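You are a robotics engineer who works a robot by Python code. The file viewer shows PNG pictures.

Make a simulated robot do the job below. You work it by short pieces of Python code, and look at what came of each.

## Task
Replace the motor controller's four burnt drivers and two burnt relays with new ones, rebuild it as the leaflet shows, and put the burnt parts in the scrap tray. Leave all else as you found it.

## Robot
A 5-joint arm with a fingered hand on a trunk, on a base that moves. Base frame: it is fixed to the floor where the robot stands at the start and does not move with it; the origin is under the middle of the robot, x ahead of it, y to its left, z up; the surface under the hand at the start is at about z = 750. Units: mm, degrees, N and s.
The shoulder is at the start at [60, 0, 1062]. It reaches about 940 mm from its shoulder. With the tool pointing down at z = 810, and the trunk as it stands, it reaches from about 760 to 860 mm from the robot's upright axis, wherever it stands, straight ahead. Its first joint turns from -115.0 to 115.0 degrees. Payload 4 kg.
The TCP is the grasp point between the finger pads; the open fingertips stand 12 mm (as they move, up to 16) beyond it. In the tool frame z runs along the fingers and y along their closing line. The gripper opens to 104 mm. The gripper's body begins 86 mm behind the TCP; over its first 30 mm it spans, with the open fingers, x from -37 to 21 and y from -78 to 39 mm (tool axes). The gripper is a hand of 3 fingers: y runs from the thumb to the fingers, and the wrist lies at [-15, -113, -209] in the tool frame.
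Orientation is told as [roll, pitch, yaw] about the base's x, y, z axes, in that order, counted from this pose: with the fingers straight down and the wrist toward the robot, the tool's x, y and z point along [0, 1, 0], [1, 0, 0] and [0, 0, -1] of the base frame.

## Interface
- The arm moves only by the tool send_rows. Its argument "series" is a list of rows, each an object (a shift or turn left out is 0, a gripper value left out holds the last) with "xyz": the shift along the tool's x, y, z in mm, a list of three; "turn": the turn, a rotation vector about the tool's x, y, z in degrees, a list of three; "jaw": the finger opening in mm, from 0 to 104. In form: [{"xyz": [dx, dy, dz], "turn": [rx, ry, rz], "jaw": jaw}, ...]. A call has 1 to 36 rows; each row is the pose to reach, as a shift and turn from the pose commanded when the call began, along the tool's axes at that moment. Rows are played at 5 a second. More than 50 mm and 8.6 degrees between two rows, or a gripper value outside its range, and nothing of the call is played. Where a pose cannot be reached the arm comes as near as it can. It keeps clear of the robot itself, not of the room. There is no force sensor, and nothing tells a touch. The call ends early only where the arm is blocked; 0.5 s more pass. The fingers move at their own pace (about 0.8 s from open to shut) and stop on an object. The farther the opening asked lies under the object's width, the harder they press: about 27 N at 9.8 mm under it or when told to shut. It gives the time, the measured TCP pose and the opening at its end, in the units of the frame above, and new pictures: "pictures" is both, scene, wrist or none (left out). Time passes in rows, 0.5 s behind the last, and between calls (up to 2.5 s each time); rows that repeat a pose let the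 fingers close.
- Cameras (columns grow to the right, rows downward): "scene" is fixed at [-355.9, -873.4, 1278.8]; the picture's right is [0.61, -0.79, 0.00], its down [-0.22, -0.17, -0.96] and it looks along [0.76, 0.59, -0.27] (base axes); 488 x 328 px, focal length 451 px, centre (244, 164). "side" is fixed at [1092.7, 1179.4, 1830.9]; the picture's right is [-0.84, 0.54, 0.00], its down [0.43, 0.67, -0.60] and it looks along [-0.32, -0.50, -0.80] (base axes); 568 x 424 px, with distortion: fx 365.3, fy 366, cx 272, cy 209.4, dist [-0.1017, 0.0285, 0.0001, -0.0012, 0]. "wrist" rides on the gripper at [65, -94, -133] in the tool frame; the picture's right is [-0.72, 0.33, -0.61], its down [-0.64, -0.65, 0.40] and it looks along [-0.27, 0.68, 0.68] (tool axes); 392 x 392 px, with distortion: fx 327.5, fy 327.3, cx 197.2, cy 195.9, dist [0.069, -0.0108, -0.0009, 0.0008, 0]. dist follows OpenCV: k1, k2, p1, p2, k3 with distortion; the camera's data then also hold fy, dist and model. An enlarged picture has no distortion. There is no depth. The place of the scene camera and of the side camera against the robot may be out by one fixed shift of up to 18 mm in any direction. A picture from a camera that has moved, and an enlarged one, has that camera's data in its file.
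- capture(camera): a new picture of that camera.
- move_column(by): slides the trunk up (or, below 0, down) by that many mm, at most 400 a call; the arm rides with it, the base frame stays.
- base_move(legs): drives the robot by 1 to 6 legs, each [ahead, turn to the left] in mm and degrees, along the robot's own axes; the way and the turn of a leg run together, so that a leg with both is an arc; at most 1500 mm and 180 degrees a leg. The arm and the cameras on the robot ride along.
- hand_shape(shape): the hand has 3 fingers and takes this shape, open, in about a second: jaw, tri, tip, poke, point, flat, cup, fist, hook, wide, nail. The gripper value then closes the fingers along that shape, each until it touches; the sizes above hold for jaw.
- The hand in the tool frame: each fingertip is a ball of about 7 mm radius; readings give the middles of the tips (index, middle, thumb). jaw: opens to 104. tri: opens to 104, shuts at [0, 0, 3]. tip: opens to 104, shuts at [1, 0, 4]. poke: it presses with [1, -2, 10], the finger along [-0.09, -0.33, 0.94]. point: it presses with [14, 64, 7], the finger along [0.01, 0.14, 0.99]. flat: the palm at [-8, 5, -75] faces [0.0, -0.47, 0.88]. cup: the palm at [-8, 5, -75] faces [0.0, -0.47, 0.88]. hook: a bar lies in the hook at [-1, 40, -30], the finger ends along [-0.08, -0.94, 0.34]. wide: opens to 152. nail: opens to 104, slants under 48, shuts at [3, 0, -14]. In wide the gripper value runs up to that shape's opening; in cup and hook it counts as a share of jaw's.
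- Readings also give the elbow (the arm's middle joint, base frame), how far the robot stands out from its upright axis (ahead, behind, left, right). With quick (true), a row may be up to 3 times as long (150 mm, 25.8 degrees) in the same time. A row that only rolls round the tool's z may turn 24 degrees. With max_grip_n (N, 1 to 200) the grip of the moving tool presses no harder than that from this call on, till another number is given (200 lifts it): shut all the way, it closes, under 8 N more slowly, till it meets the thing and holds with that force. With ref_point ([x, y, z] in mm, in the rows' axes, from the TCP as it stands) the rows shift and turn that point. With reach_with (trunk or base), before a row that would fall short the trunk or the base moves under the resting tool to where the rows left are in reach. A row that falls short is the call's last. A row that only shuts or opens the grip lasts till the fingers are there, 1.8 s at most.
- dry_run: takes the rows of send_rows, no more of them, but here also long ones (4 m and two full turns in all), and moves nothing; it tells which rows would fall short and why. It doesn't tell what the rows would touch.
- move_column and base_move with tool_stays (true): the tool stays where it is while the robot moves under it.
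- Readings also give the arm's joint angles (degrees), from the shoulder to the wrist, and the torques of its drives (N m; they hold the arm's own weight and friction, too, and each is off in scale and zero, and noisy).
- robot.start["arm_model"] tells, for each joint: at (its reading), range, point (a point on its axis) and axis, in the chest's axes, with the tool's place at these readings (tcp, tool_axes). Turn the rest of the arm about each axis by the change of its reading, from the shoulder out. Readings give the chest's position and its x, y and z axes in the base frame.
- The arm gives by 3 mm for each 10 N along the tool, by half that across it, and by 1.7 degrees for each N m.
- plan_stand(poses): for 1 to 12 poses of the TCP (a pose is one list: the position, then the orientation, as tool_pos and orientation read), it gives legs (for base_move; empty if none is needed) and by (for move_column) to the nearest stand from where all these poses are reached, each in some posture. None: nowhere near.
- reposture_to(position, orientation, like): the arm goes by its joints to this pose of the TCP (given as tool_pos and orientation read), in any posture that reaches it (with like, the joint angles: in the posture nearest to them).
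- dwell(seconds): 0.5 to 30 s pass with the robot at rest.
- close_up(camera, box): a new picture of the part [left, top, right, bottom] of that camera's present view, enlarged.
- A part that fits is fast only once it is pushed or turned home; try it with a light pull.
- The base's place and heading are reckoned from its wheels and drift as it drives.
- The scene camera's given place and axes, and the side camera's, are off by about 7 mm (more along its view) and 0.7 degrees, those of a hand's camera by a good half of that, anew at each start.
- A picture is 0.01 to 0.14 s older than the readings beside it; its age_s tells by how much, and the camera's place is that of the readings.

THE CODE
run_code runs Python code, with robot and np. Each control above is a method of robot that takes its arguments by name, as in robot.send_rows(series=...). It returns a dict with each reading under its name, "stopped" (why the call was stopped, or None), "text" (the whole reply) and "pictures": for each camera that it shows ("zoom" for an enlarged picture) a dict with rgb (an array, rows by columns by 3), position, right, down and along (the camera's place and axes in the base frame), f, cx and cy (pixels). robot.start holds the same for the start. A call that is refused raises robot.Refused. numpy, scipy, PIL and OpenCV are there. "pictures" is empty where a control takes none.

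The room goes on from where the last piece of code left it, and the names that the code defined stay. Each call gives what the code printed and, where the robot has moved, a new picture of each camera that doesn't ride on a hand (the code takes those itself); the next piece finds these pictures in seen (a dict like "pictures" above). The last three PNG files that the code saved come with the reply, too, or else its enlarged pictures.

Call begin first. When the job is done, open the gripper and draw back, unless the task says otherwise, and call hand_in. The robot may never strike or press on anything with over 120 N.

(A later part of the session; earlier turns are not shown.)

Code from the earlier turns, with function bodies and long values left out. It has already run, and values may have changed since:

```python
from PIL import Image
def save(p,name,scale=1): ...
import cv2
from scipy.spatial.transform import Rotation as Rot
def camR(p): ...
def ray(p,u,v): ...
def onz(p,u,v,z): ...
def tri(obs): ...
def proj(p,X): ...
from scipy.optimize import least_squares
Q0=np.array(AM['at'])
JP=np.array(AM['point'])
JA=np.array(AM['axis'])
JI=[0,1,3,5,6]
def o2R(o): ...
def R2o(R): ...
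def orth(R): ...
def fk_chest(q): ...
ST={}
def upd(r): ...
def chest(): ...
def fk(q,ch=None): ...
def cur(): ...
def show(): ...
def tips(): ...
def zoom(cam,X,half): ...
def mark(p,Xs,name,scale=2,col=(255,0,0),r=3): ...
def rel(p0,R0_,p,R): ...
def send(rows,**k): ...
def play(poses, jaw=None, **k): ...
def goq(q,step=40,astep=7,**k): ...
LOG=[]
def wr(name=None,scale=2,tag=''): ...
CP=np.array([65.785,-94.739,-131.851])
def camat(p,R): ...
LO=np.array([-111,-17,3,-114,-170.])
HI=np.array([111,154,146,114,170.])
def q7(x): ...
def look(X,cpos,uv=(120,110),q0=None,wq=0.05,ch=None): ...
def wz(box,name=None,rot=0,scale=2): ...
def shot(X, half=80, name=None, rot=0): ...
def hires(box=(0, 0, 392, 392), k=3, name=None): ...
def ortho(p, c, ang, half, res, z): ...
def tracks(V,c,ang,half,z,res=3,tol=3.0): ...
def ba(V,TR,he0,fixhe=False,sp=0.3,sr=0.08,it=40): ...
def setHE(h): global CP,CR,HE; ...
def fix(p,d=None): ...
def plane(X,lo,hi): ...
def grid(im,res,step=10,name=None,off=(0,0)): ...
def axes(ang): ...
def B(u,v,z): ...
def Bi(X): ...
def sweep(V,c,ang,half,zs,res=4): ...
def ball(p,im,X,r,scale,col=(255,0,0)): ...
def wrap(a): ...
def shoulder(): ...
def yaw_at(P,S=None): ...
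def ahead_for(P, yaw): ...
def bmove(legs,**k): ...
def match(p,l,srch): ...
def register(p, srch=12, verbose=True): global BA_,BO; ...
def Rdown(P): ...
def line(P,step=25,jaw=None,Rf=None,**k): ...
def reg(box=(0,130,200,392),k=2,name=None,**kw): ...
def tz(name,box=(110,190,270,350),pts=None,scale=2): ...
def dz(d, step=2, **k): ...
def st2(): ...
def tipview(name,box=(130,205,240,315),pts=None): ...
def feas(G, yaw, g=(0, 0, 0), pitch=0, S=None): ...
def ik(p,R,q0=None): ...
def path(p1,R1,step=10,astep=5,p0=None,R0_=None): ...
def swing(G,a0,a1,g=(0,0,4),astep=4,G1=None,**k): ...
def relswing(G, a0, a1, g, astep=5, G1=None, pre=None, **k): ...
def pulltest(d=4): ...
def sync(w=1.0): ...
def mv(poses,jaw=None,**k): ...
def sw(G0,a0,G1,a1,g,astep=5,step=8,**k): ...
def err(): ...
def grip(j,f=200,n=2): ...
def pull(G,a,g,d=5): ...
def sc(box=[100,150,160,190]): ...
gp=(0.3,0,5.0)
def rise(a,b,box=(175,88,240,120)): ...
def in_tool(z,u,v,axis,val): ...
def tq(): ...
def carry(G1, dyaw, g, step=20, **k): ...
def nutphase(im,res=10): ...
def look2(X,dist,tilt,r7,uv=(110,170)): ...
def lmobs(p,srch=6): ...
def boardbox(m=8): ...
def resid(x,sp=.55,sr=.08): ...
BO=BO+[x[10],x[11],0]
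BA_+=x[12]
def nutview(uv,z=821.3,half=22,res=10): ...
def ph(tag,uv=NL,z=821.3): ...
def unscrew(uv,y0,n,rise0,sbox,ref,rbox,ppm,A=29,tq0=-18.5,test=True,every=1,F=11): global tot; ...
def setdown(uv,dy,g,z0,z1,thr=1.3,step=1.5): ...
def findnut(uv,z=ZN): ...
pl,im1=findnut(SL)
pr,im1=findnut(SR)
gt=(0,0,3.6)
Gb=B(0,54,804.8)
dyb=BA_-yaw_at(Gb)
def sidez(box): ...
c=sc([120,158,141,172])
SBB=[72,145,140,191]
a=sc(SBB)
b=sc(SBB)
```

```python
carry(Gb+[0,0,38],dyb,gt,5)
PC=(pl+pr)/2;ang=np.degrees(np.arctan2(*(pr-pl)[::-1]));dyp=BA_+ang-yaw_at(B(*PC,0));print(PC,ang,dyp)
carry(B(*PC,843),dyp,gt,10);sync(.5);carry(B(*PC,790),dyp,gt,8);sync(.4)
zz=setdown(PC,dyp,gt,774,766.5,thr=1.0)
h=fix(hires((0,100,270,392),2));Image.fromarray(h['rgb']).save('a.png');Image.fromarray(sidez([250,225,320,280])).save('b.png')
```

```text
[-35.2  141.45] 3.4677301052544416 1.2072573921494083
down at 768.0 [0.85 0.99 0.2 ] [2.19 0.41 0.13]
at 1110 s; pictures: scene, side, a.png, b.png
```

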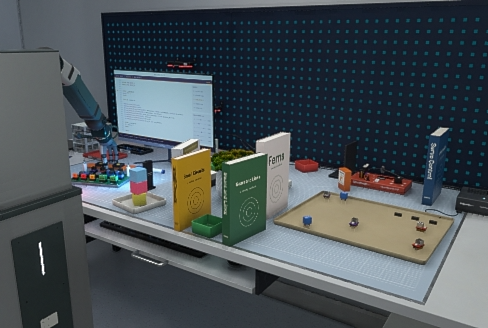

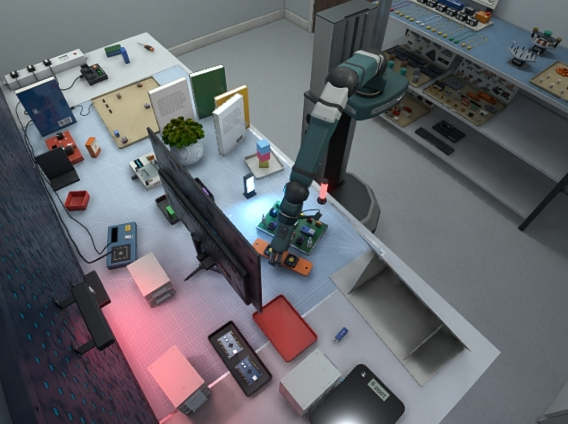

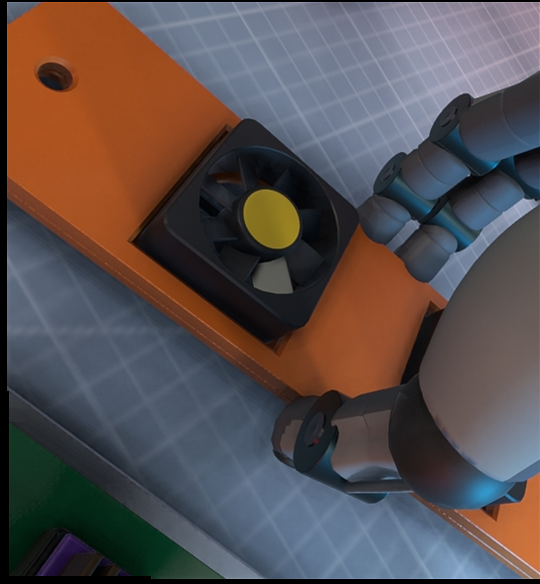

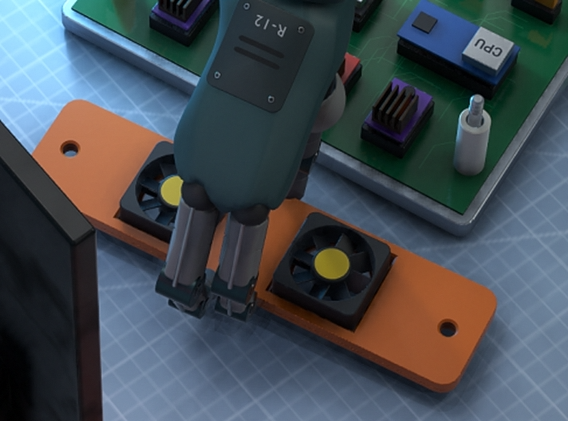

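```python
grip(0,6,1);grip(63);carry(B(*PC,800),dyp,gt,6);carry(B(*PC,880),0,gt,15);sync(.5)
VD=[]
for uvz,dy in [((20,60,880),0),((20,20,870),-25),((70,30,870),20),((60,70,880),-25),((-20,10,870),15)]:
    carry(B(*uvz),dy,gt,20);sync(.5);h=reg((0,110,230,392),3);VD.append(h)
Image.fromarray(np.hstack([VD[0]['rgb'],VD[1]['rgb']])).save('a.png');Image.fromarray(np.hstack([VD[2]['rgb'],VD[4]['rgb']])).save('b.png')
```

```text
reg n=4 err med 0.04 max 0.05 BO [638.69 600.44] ang 26.54 dz/tilt [-0.25  0.01  0.01] TCP in board [ 17.94  59.57 884.65] rel ori [ 0.12 -0.1  -2.34]
reg n=7 err med 0.02 max 0.05 BO [637.75 599.99] ang 26.49 dz/tilt [ 1.21 -0.06 -0.01] TCP in board [ 20.86  24.41 875.11] rel ori [ 16.94  -0.11 -24.89]
reg n=3 err med 0.03 max 0.04 BO [637.11 598.22] ang 26.57 dz/tilt [0.61 0.01 0.  ] TCP in board [ 68.17  32.98 875.91] rel ori [-15.29   0.8   14.03]
register: only ['J4']
reg n=8 err med 0.02 max 0.04 BO [637.3  601.19] ang 26.48 dz/tilt [ 1.11 -0.02 -0.01] TCP in board [-18.99  10.58 872.51] rel ori [-11.02  -0.2   16.52]
at 1125 s; pictures: scene, side, a.png, b.png
```

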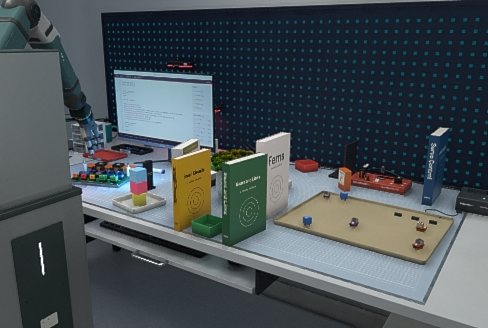

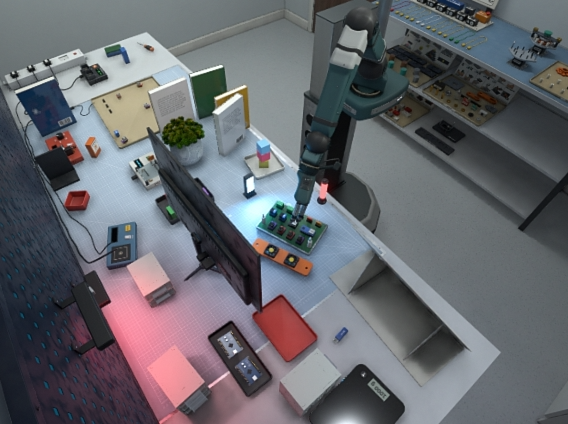

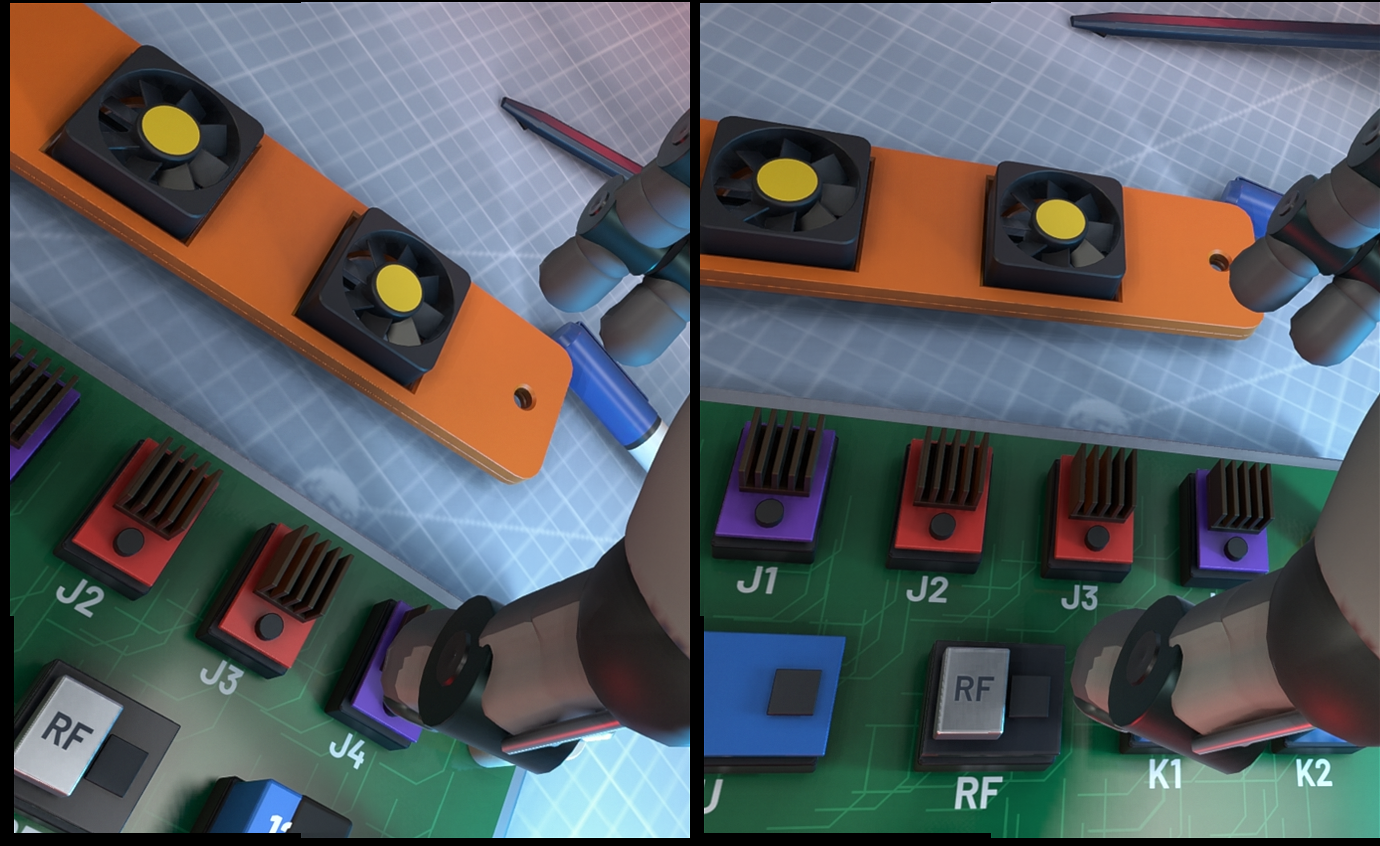

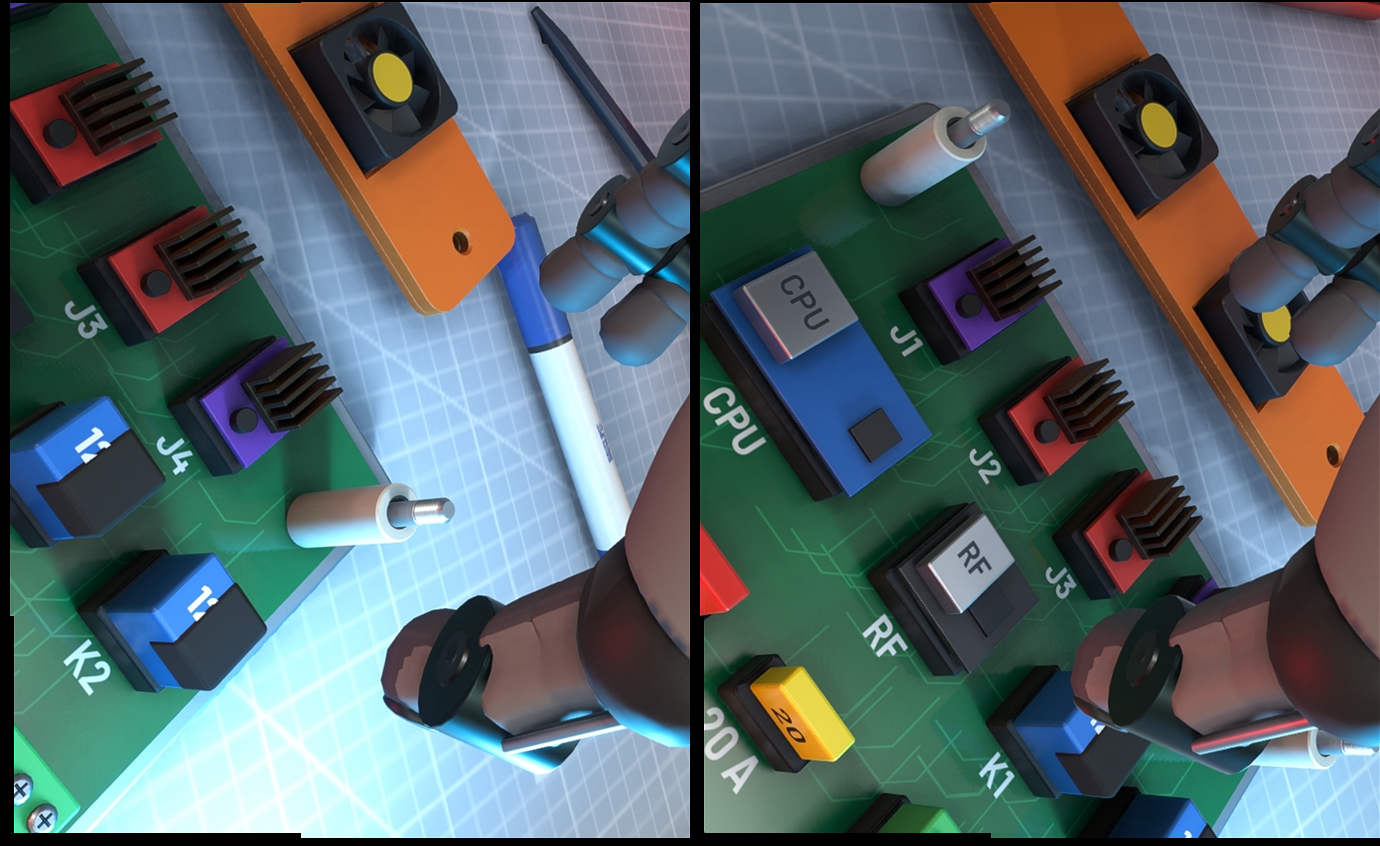

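```python
def toB(p):
    e1,e2=axes(BA_);M=np.array([e1,e2,[0,0,1]]);q=dict(p)
    q.update(position=M@(p['position']-BO),right=M@p['right'],down=M@p['down'],along=M@p['along'],tool=(M@(p['tool'][0]-BO),M@p['tool'][1]));return q
VB=[]
for i in(0,1,2,4): VB.append(toB(register(VD[i],4)))
def gam(im,g=.6): return (255*(im/255.)**g).astype('uint8')
def sweepB(V,c,half,zs,res=6): return sweep(V,c,90,half,zs,res)
for n,(u,v,hu,hv,z0,z1) in dict(trim=(-18.6,45,4.5,4.5,776,786),fins=(-18.6,57,5,8,786,798),pcb=(-27,42,3,3,772,782),trim3=(18.6,45,4.5,4.5,776,786),fins3=(18.6,57,5,8,786,798)).items():
    print(n,sweepB(VB,(u,v),(hu,hv),np.arange(z0,z1,.2)))
tl=[]
for z in (778,781,791.5):
    tl.append(np.hstack([grid(gam(ortho(p,(-18.6,53.4),90,(17,20),10,z)[0]),10,5,off=(0,0)) for p in VB]))
Image.fromarray(np.vstack(tl)).save('a.png')
```

```text
reg n=4 err med 0.03 max 0.06 BO [638.66 600.46] ang 26.54 dz/tilt [-0.09  0.01  0.  ] TCP in board [ 17.98  59.58 884.56] rel ori [ 0.12 -0.1  -2.34]
reg n=7 err med 0.02 max 0.05 BO [637.78 599.92] ang 26.50 dz/tilt [ 0.08 -0.03 -0.01] TCP in board [ 20.79  24.41 875.19] rel ori [ 16.91  -0.11 -24.9 ]
reg n=3 err med 0.01 max 0.02 BO [637.18 598.22] ang 26.57 dz/tilt [ 0.14  0.   -0.  ] TCP in board [ 68.14  32.92 876.05] rel ori [-15.29   0.8   14.03]
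reg n=8 err med 0.01 max 0.04 BO [637.33 601.19] ang 26.48 dz/tilt [0.06 0.   0.  ] TCP in board [-19.    10.55 872.57] rel ori [-11.02  -0.2   16.52]
trim (np.float64(779.0000000000007), np.float32(0.9485273))
fins (np.float64(789.2000000000007), np.float32(0.9105367))
pcb (np.float64(778.6000000000015), np.float32(0.98940206))
trim3 (np.float64(779.2000000000007), np.float32(0.93912774))
fins3 (np.float64(790.600000000001), np.float32(0.958433))
at 1125 s; pictures: a.png
```

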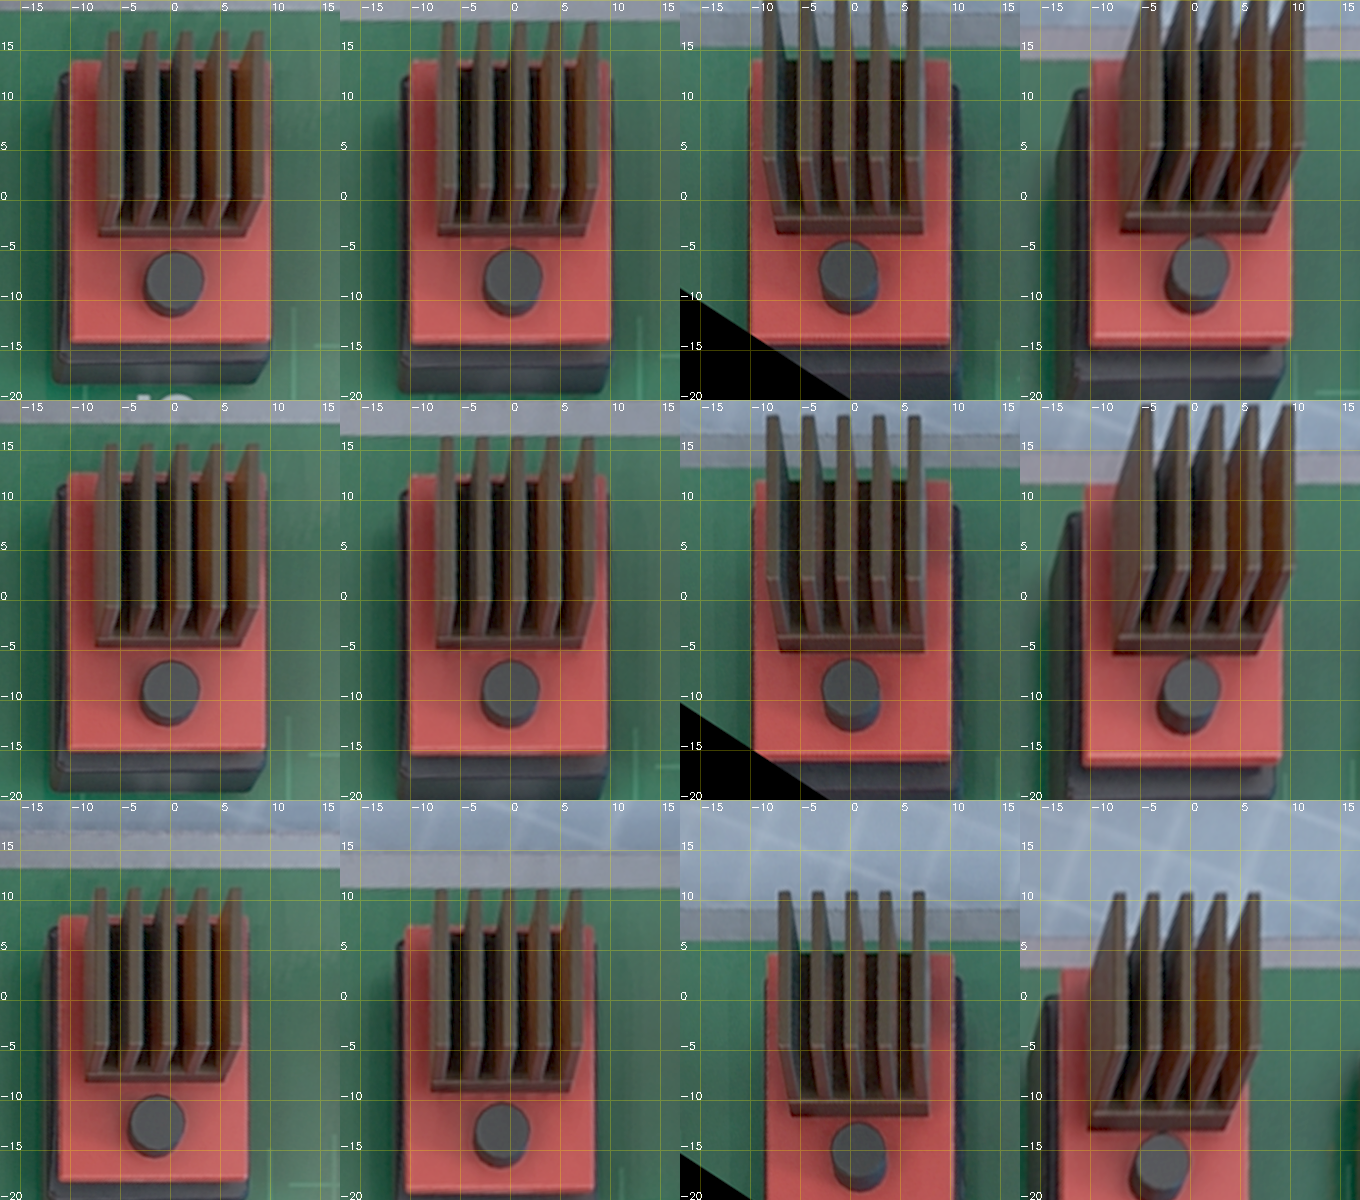

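```python
upd(robot.hand_shape(shape='tip'));grip(32);sync()
carry([600,620,1000],0,gp,30);upd(robot.move_column(by=100));sync()
carry([500,620,1150],0,gp,30);w1=fix(wr('a.png'))
carry([690,700,1090],0,gp,30);w2=fix(wr('b.png'));show()
```

```text
t 1134.3 pos [689.9, 698.3, 1096.2] ori [-0.1, 0.1, 31.8] w 31.3 q [65.3, 36.3, 0.0, 84.3, 0.0, 22.5, -0.2] base [136.4, 273.0, 97.2] chest [136.8, 275.7, 1203.1] stop None
at 1134 s; pictures: scene, side, a.png, b.png
```

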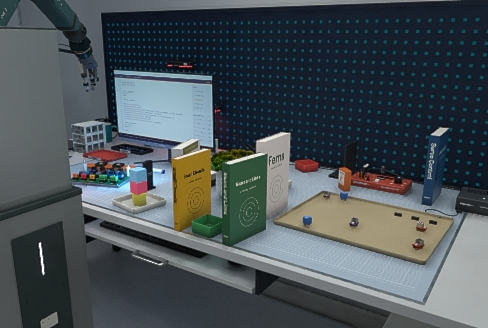

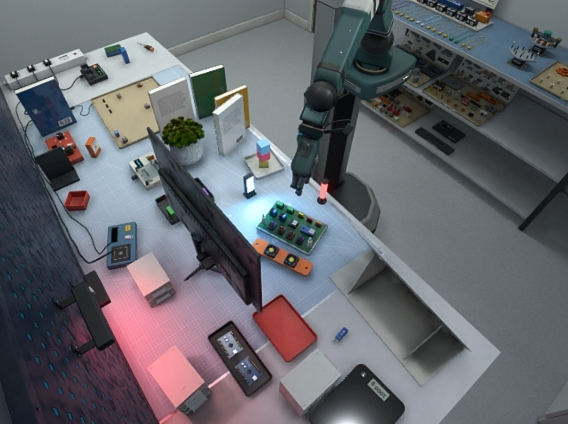

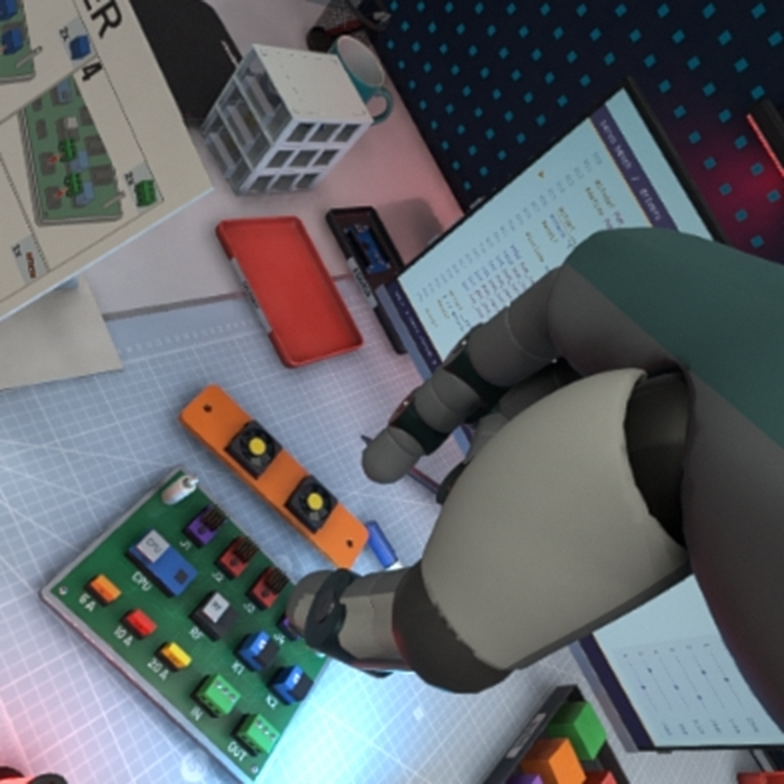

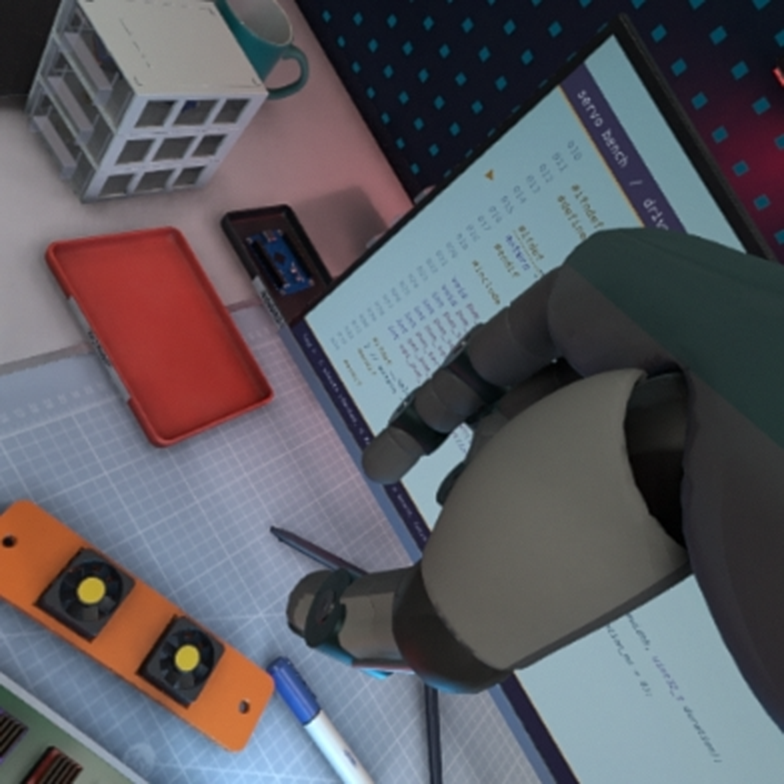

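```python
for n,a,b in [('mon top',(629,79),(622,15)),('mon bot',(376,290),(277,333)),('tray a',(216,221),(44,243)),('tray b',(299,217),(181,227)),('tray c',(364,345),(275,400)),('tray d',(290,369),(160,448))]:
    X,e=tri([(w1,a[0]/2,a[1]/2),(w2,b[0]/2,b[1]/2)]);print(n,X,e,'B',Bi(X))
print('leaflet',tri([(w1,214/2,188/2),(fix(LOG[1]),201/2,76/2)]))
print(onz(w1,122/2,368/2,752))
JU=[-56.2,-18.8,18.6,56.0]
ims=[ortho(p,(0,53.4),90,(110,22),6,778.3)[0] for p in VB]
grid(gam(np.vstack([np.max([ims[1]],0),ims[2],ims[3]])),6,10,'a.png');
```

```text
mon top [ 854.03  825.76 1166.05] [0.21 0.21] B [-104.38  294.1  1166.05]
mon bot [907.53 850.31 836.97] [0.1 0.1] B [-102.5   352.94  836.97]
tray a [804.6  988.82 754.52] [0.64 0.64] B [-272.38  322.57  754.52]
tray b [ 933.54 1004.63  746.8 ] [0.21 0.21] B [-229.03  445.03  746.8 ]
tray c [935.75 817.23 760.58] [0.89 0.89] B [-60.3  363.44 760.58]
tray d [824.16 807.02 751.01] [0.48 0.48] B [-100.93  259.02  751.01]
leaflet (array([625.28, 846.73, 990.95]), array([1.47, 1.47]))
[648.59 832.45 752.  ]
at 1134 s; pictures: a.png
```

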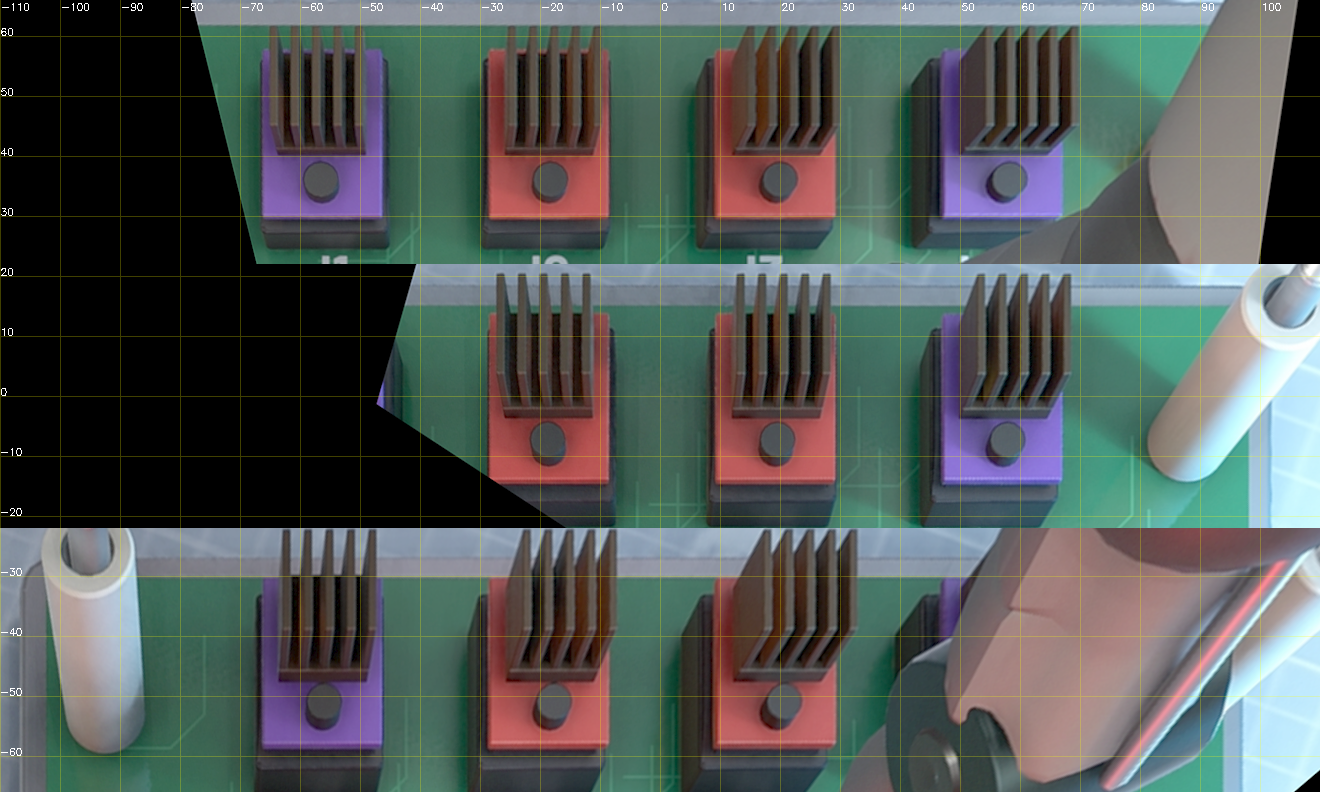

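```python
KU=[(40.8,5.9),(80.8,5.9)];JU=[(-56.5,53.4),(-18.8,53.4),(19.0,53.4),(56.7,53.4)]
carry(B(20,0,1000),0,gp,30);upd(robot.move_column(by=-100));sync()
def goyaw(P,yaw,tol=3):
    for k in range(2):
        s,r=ahead_for(P,yaw)
        if abs(s)<tol:break
        bmove([[s,0]])
    sync();print('stand',ST['robot x, y, heading'],'yaw off %.2f'%(yaw-yaw_at(P)),'r %.0f'%r)
goyaw(B(*KU[0],0),BA_)
def at(uv,z,step=15,g=None,dy=None):
    P=B(uv[0],uv[1],z);return carry(P,BA_-yaw_at(P) if dy is None else dy,gp if g is None else g,step)
gp=(0,0,3.6)
at(KU[0],850,20);sync(.6);h=reg((0,150,220,392),2);at(KU[0],812,10);sync(.5);h=reg((0,150,220,392),2,name='a.png')
at(KU[0],788,6);print(err(),tq());tipview('b.png',pts=[B(KU[0][0]+a,KU[0][1]+b,794) for a in(-10.5,10.5) for b in(-8.5,8.5)]);
```

```text
stand [142.8, 227.8, 96.8] yaw off -0.09 r 596
reg n=10 err med 0.03 max 0.15 BO [638.43 599.8 ] ang 26.50 dz/tilt [-0.34  0.05 -0.  ] TCP in board [ 37.14   5.7  853.96] rel ori [ 0.14 -0.03 -0.  ]
reg n=8 err med 0.04 max 0.06 BO [638.3  599.14] ang 26.47 dz/tilt [ 0.43 -0.   -0.01] TCP in board [ 40.36   5.82 815.73] rel ori [-0.01 -0.01 -0.07]
[-1.01 -0.57  0.3 ] [-17.95  -5.01  -0.5 ]
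at 1144 s; pictures: scene, side, a.png, b.png
```

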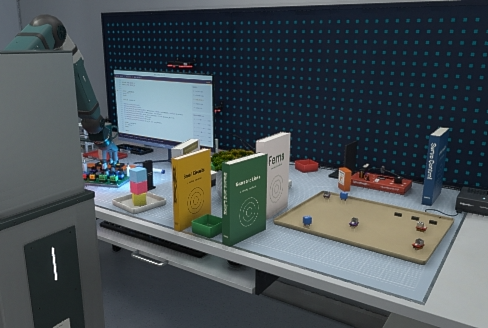

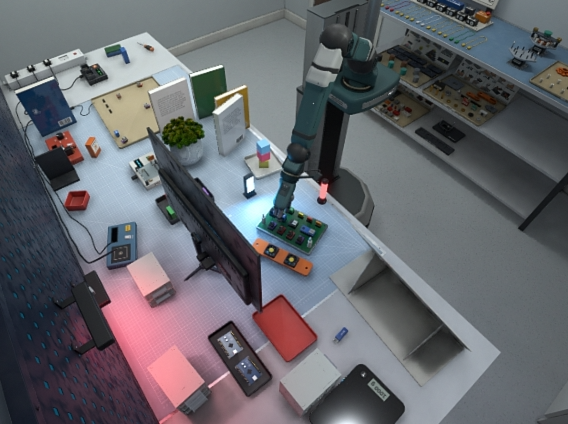

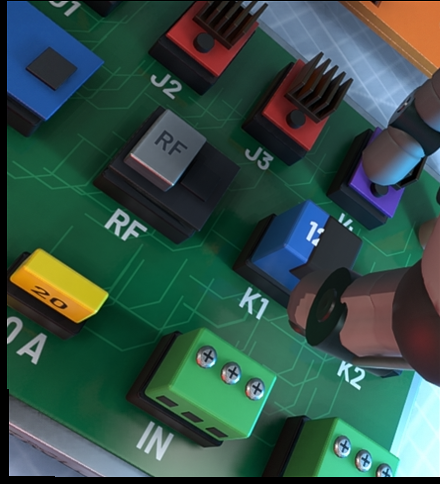

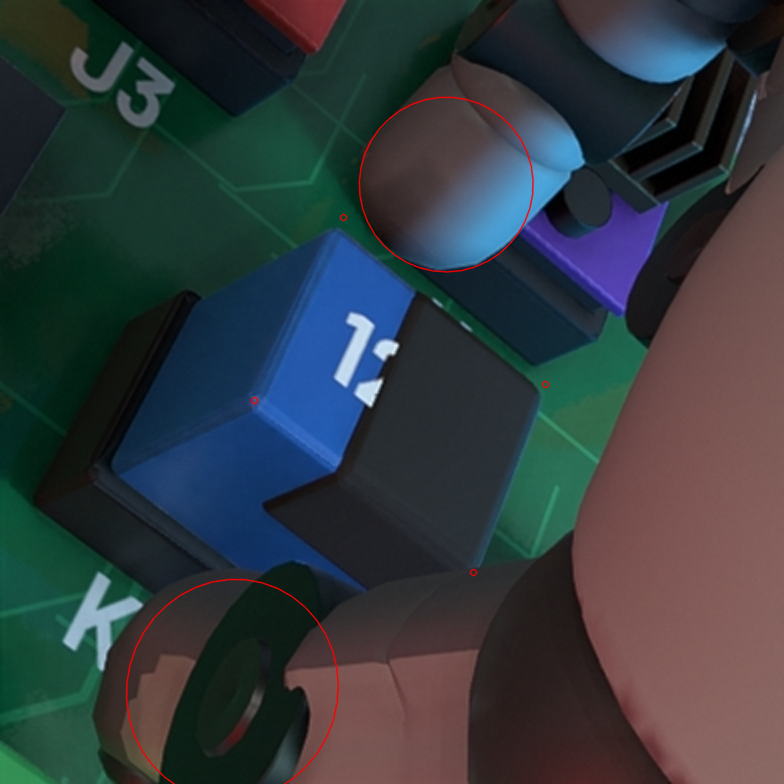

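```python
def pullout(uv,z,F=18,dmax=14):
    grip(0,F,2);t0=tq();print('gripped',err(),t0,ST['gripper_width'],ST['fingertips'])
    for d in np.arange(2,dmax+.1,2):
        at(uv,z+d,1);print(d,err(),tq()-t0,ST['gripper_width'])
        if d>=8 and abs(tq()[1]-t0[1])<.7 and err()[2]>-1.5:break
    return d
d=pullout(KU[0],788)
tipview('a.png');Image.fromarray(sc([95,155,137,183])).resize((976,656)).save('b.png')
```

```text
gripped [-0.92 -0.84  0.6 ] [-18.46  -4.39  -0.44] 12.1 [[2.0, 13.2, 3.8], [-9.9, -4.6, -53.7], [1.4, -13.4, 2.9]]
2.0 [-1.01 -0.8  -1.1 ] [-1.1  -0.92 -0.26] 12.1
4.0 [ 0.42 -0.62 -3.4 ] [-2.97 -1.21 -0.33] 12.0
6.0 [ 0.15 -0.48 -5.4 ] [-4.81 -2.31 -0.54] 11.8
8.0 [ 0.07 -0.44  0.3 ] [ 0.84 -0.46 -0.11] 12.0
at 1149 s; pictures: scene, side, a.png, b.png
```

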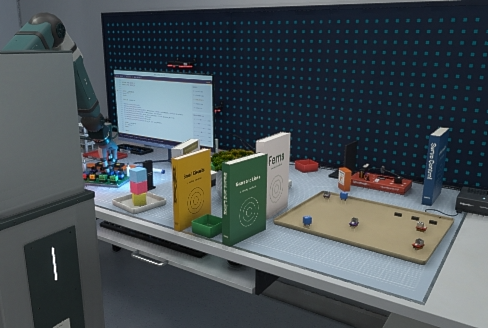

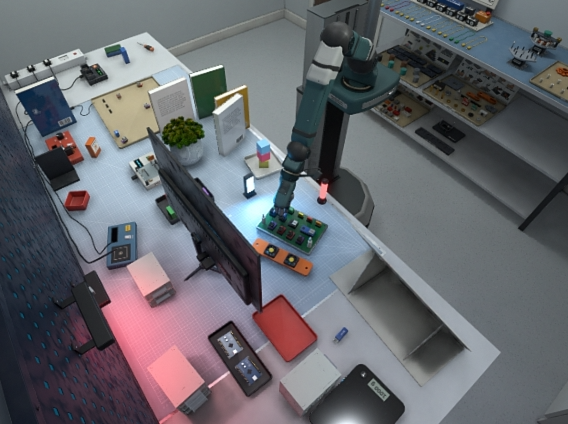

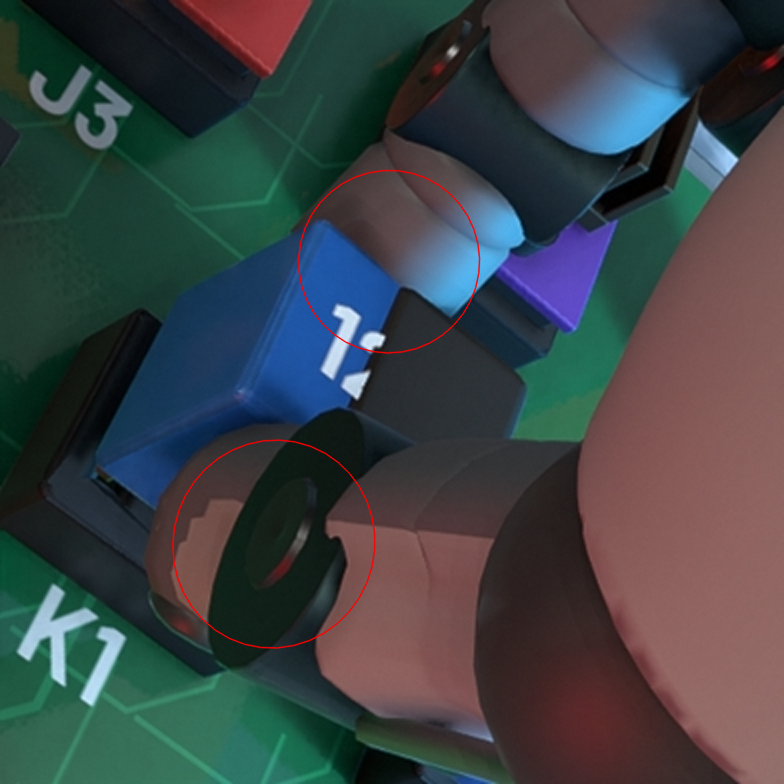

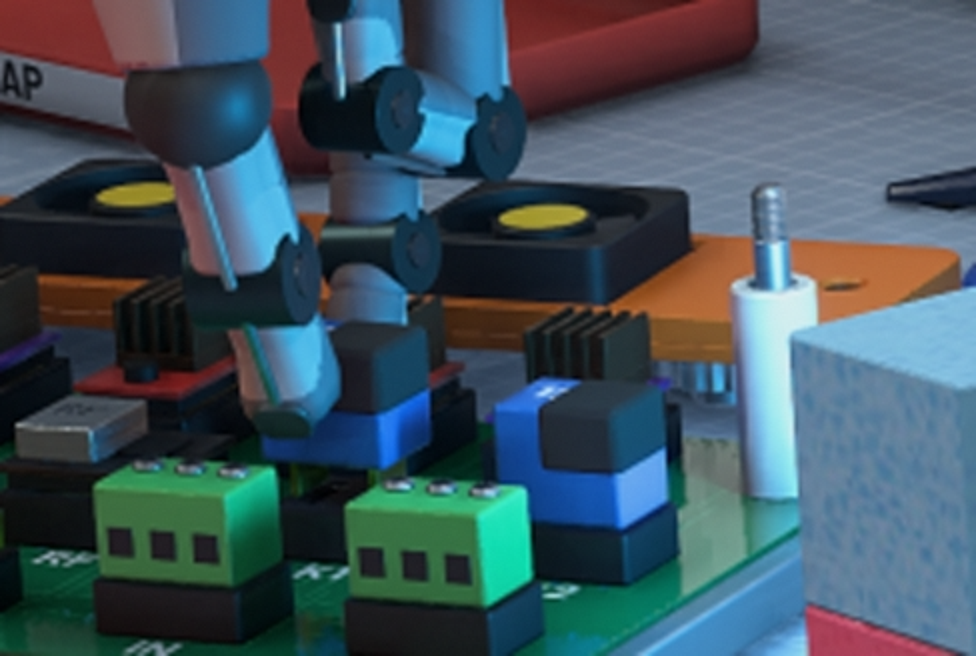

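```python
at(KU[0],805,3);grip(0,10,1);at(KU[0],835,10);sync(.5)
a=sc([105,148,132,166])
at((60,-10),850,15);sync(.5);h=reg((0,130,200,392),3.5);hk=toB(h)
im=gam(ortho(hk,KU[0],90,(20,16),16,775)[0],.45);im=grid(im,16,2)
Image.fromarray(np.hstack([im,cv2.resize(a,(762,512))])).save('a.png');Image.fromarray(gam(h['rgb'])).save('b.png')
```

```text
reg n=11 err med 0.03 max 0.08 BO [636.28 599.6 ] ang 26.47 dz/tilt [0.64 0.03 0.03] TCP in board [ 59.15 -10.89 853.34] rel ori [-1.36 -0.08  0.03]
at 1152 s; pictures: scene, side, a.png, b.png
```

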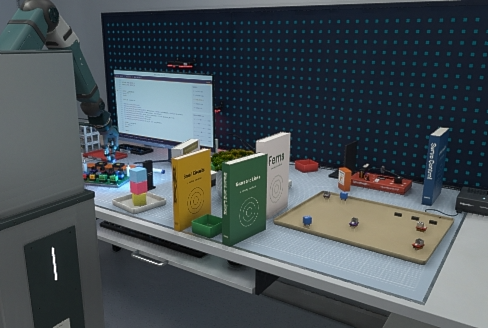

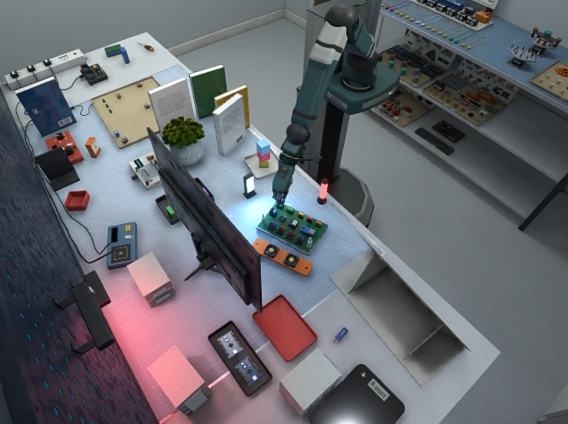

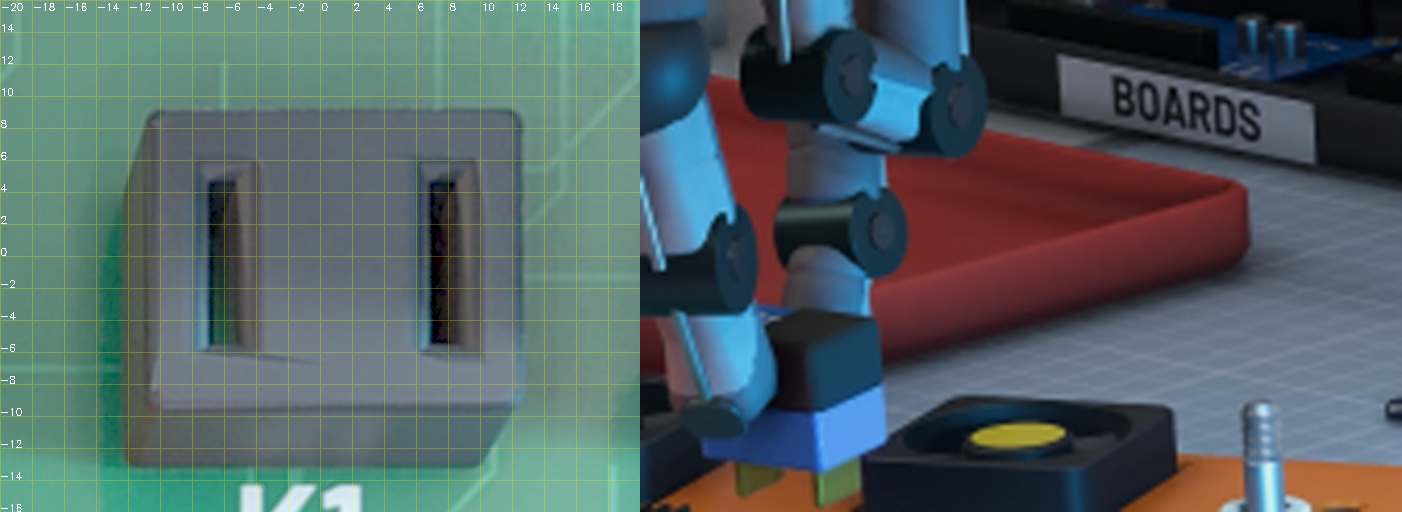

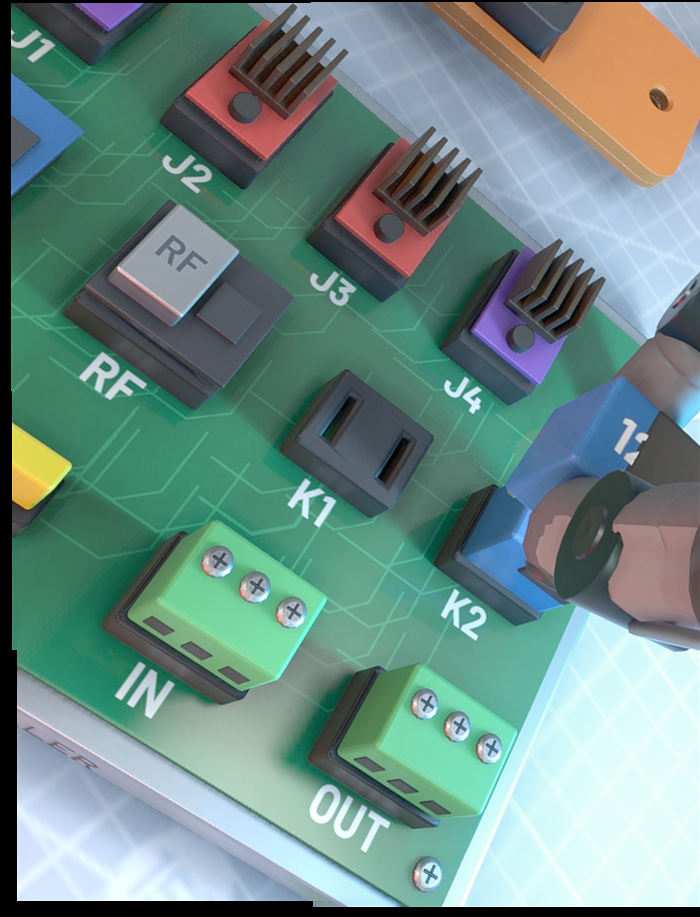

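```python
BOr,BAr=np.array([638.0,600.0,0]),26.5
def toRef(X):
    b=Bi(X);e1,e2=axes(BAr);return BOr+b[...,0:1]*e1+b[...,1:2]*e2+b[...,2:3]*np.array([0,0,1.])
def fromRef(X):
    X=np.array(X,float);e1,e2=axes(BAr);d=X-BOr;return B(d@e1,d@e2,X[2])
def boxd(P,lo,hi): return np.linalg.norm(np.maximum(0,np.maximum(np.array(lo)-P,P-np.array(hi))),axis=-1)
def cyld(P,c,r,top): return np.hypot(np.maximum(0,np.linalg.norm(P[:,:2]-c,axis=1)-r),np.maximum(0,P[:,2]-top))
LEAF=np.array([[447+178*t,820+27*t+s,755+236*t] for t in np.linspace(0,1,16) for s in np.arange(0,400,15.)]+[[650-25*t,885,755+236*t] for t in np.linspace(0,1,16)])
MON=np.array([[u,353-59*t,837+329*t] for t in np.linspace(0,1,23) for u in np.arange(-103,480,15.)])
def armpts(q,ch=None):
    c,C=ch or chest();p,R=fk(q,ch)
    def jp(k):
        x=JP[k].copy()
        for i in [j for j in JI if j<k][::-1]:x=JP[i]+Rot.from_rotvec(JA[i]/np.linalg.norm(JA[i])*np.radians(q[i]-Q0[i])).as_matrix()@(x-JP[i])
        return c+C@x
    S,E,W=jp(1),jp(3),jp(5);P=[];r=[]
    for t in np.linspace(0,1,8):P+=[S+(E-S)*t,E+(W-E)*t];r+=[65,55]
    for x,rr in [((0,0,5),25),((0,10,-30),35),((0,0,-70),45),((-10,-30,-115),50),((-15,-75,-155),50),(CP,35)]:P.append(p+R@np.array(x));r.append(rr)
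    return np.array(P),np.array(r)
def clear(q,ch=None):
    P,r=armpts(q,ch);X=toRef(P);b=Bi(P)
    D=dict(leaf=np.linalg.norm(X[:,None]-LEAF,axis=2).min(1),mon=np.linalg.norm(b[:,None]-MON,axis=2).min(1),lamp=cyld(X,[484,565],15,875),light=cyld(X,[692,385],30,860),blocks=cyld(X,[565,295],35,875),books=boxd(X,[490,-240,700],[900,180,975]),plant=cyld(X,[810,90],110,985))
    return {k:int((d-r).min()) for k,d in D.items() if (d-r).min()<70}
def chest_at(x,y,h,z): a=np.radians(h);return np.array([x,y,z]),np.array([[np.cos(a),-np.sin(a),0],[np.sin(a),np.cos(a),0],[0,0,1]])
def ikat(G,ch,g=(0,0,3.6),dy=0,pitch=0):
    S=ch[0]+ch[1]@[60,0,0];p,R,_=feas(G,yaw_at(G,S)+dy,g,pitch,S);x0=np.array([70,50,80,10,0.])
    s=least_squares(lambda x:np.r_[fk(q7(x),ch)[0]-p,300*Rot.from_matrix(R.T@fk(q7(x),ch)[1]).as_rotvec()],x0,bounds=(LO,HI));return q7(s.x),np.abs(s.fun).max()
SP=[(-150,343),(-178,353),(-206,363),(-128,292),(-158,302),(-188,312)]
for bx,by,cz in[(165,520,1100),(165,520,1180),(190,520,1180),(190,480,1150)]:
    print(bx,by,cz)
    for s in SP:
        q,e=ikat(B(*s,775),chest_at(bx,by,97,cz));print('  ',s,q[JI],round(e,1),clear(q,chest_at(bx,by,97,cz)))
```

```text
165 520 1100
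   (-150, 343) [74.96 79.   40.19 23.81 -0.  ] 0.0 {'leaf': 37, 'mon': 0}
   (-178, 353) [72.88 82.34 33.41 27.24 -0.  ] 0.0 {'leaf': 17, 'mon': 19}
   (-206, 363) [70.85 88.49 21.12 33.39 -0.  ] 0.0 {'leaf': -7, 'mon': 43}
   (-128, 292) [76.99 67.69 63.71 11.6  -0.  ] 0.0 {'leaf': 51, 'mon': 18}
   (-158, 302) [74.59 69.1  60.71 13.18 -0.  ] 0.0 {'leaf': 33, 'mon': 28}
   (-188, 312) [72.25 70.87 56.98 15.14 -0.  ] 0.0 {'leaf': 15, 'mon': 47}
165 520 1180
   (-150, 343) [74.96 94.51 22.6  25.89 -0.  ] 0.0 {'leaf': 34, 'mon': 0}
   (-178, 353) [72.89 99.68 12.29 30.55  0.02] 3.8 {'leaf': 12, 'mon': 20}
   (-206, 363) [70.86 99.65 12.29 29.83  0.06] 10.0 {'leaf': -1, 'mon': 45}
   (-128, 292) [76.99 78.66 55.93  8.41 -0.  ] 0.0 {'leaf': 53, 'mon': 18}
   (-158, 302) [74.59 80.22 52.49 10.29 -0.  ] 0.0 {'leaf': 36, 'mon': 28}
   (-188, 312) [72.25 82.23 48.1  12.66 -0.  ] 0.0 {'leaf': 19, 'mon': 47}
190 520 1180
   (-150, 343) [74.26 84.64 42.96 15.4  -0.  ] 0.0 {'leaf': 48, 'mon': 0}
   (-178, 353) [72.12 87.54 36.85 18.61 -0.  ] 0.0 {'leaf': 34, 'mon': 18}
   (-206, 363) [70.04 92.11 27.44 23.45 -0.  ] 0.0 {'leaf': 15, 'mon': 43}
   (-128, 292) [76.3  74.7  64.87  3.42 -0.  ] 0.0 {'leaf': 57, 'mon': 18}
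   (-158, 302) [73.83 76.01 61.88  5.11 -0.  ] 0.0 {'leaf': 41, 'mon': 28}
   (-188, 312) [71.42 77.64 58.19  7.16 -0.  ] 0.0 {'leaf': 28, 'mon': 46}
190 480 1150
   (-150, 343) [71.53 84.83 37.05 21.11 -0.  ] 0.0 {'leaf': 50, 'mon': -2}
   (-178, 353) [69.47 89.62 27.28 26.1  -0.  ] 0.0 {'leaf': 30, 'mon': 17}
   (-206, 363) [67.48 97.16 12.29 33.11  0.02] 3.3 {'leaf': 4, 'mon': 42}
   (-128, 292) [73.34 72.99 62.29  7.71 -0.  ] 0.0 {'leaf': 62, 'mon': 18}
   (-158, 302) [70.96 74.73 58.48  9.79 -0.  ] 0.0 {'leaf': 45, 'mon': 28}
   (-188, 312) [68.65 76.88 53.8  12.31 -0.  ] 0.0 {'leaf': 28, 'mon': 45}
at 1152 s; pictures: none, as the robot has not moved
```

```python
def TS(s,t): return tuple(np.array([-101,259])+s*np.array([-.938,.346])+t*np.array([.346,.938]))
SP=[TS(132,66),TS(106,66),TS(84,66),TS(104,33),TS(78,33),TS(52,33)]
for bx,by,cz in[(200,475,1180),(205,500,1180),(205,500,1230)]:
    print(bx,by,cz)
    for s in SP:
        ch=chest_at(bx,by,77,cz);q,e=ikat(B(*s,778),ch);q2,_=ikat(B(*s,810),ch);print('  ',np.array(s),q[JI],round(e,1),clear(q,ch),clear(q2,ch))
qT=np.array([68,25,0,112,0,6,0.])
for t in np.linspace(0,1,6):
    ch=chest_at(143+62*t,228+272*t,77,1180);print(fk(qT,ch)[0],clear(qT,ch))
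```

```text
200 475 1180
   [-201.98  366.58] [46.28 91.17 28.83 23.   -0.  ] 0.0 {'leaf': 32, 'mon': 36} {'leaf': 58, 'mon': 36}
   [-177.59  357.58] [48.04 86.65 38.17 18.18 -0.  ] 0.0 {'leaf': 49, 'mon': 14} {'leaf': 68, 'mon': 13}
   [-156.96  349.97] [49.58 84.03 43.67 15.29 -0.  ] 0.0 {'leaf': 60, 'mon': -1} {'mon': -3}
   [-187.13  325.94] [47.19 78.92 54.74  9.33 -0.  ] 0.0 {'leaf': 42, 'mon': 35} {'leaf': 61, 'mon': 32}
   [-162.75  316.94] [49.08 76.96 59.09  6.94 -0.  ] 0.0 {'leaf': 54, 'mon': 23} {'leaf': 68, 'mon': 19}
   [-138.36  307.95] [51.01 75.32 62.79  4.88 -0.  ] 0.0 {'leaf': 67, 'mon': 10} {'mon': 6}
205 500 1180
   [-201.98  366.58] [47.7  84.68 42.3  16.01 -0.  ] 0.0 {'leaf': 42, 'mon': 37} {'leaf': 63, 'mon': 37}
   [-177.59  357.58] [49.53 82.   48.03 12.97 -0.  ] 0.0 {'leaf': 52, 'mon': 15} {'mon': 14}
   [-156.96  349.97] [51.11 80.18 51.98 10.84 -0.  ] 0.0 {'leaf': 61, 'mon': 0} {'mon': -2}
   [-187.13  325.94] [48.72 75.86 61.56  5.57 -0.  ] 0.0 {'leaf': 43, 'mon': 36} {'leaf': 61, 'mon': 33}
   [-162.75  316.94] [50.67 74.29 65.14  3.56 -0.  ] 0.0 {'leaf': 54, 'mon': 23} {'leaf': 67, 'mon': 19}
   [-138.36  307.95] [52.67 72.96 68.24  1.8  -0.  ] 0.0 {'leaf': 65, 'mon': 10} {'mon': 6}
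205 500 1230
   [-201.98  366.58] [47.7  95.09 29.75 18.16 -0.  ] 0.0 {'leaf': 37, 'mon': 37} {'leaf': 63, 'mon': 37}
   [-177.59  357.58] [49.53 91.08 38.17 13.74 -0.  ] 0.0 {'leaf': 51, 'mon': 15} {'mon': 14}
   [-156.96  349.97] [51.11 88.73 43.25 11.02 -0.  ] 0.0 {'leaf': 61, 'mon': 0} {'mon': -2}
   [-187.13  325.94] [48.72 83.68 54.52  4.8  -0.  ] 0.0 {'leaf': 44, 'mon': 36} {'leaf': 62, 'mon': 33}
   [-162.75  316.94] [50.67 81.95 58.51  2.53 -0.  ] 0.0 {'leaf': 55, 'mon': 23} {'leaf': 69, 'mon': 19}
   [-138.36  307.95] [52.67 80.52 61.9   0.57 -0.  ] 0.0 {'leaf': 65, 'mon': 10} {'mon': 6}
[ 707.14  388.97 1028.66] {}
[ 719.54  443.37 1028.66] {}
[ 731.94  497.77 1028.66] {}
[ 744.34  552.17 1028.66] {}
[ 756.74  606.57 1028.66] {}
[ 769.14  660.97 1028.66] {}
at 1152 s; pictures: none, as the robot has not moved
```

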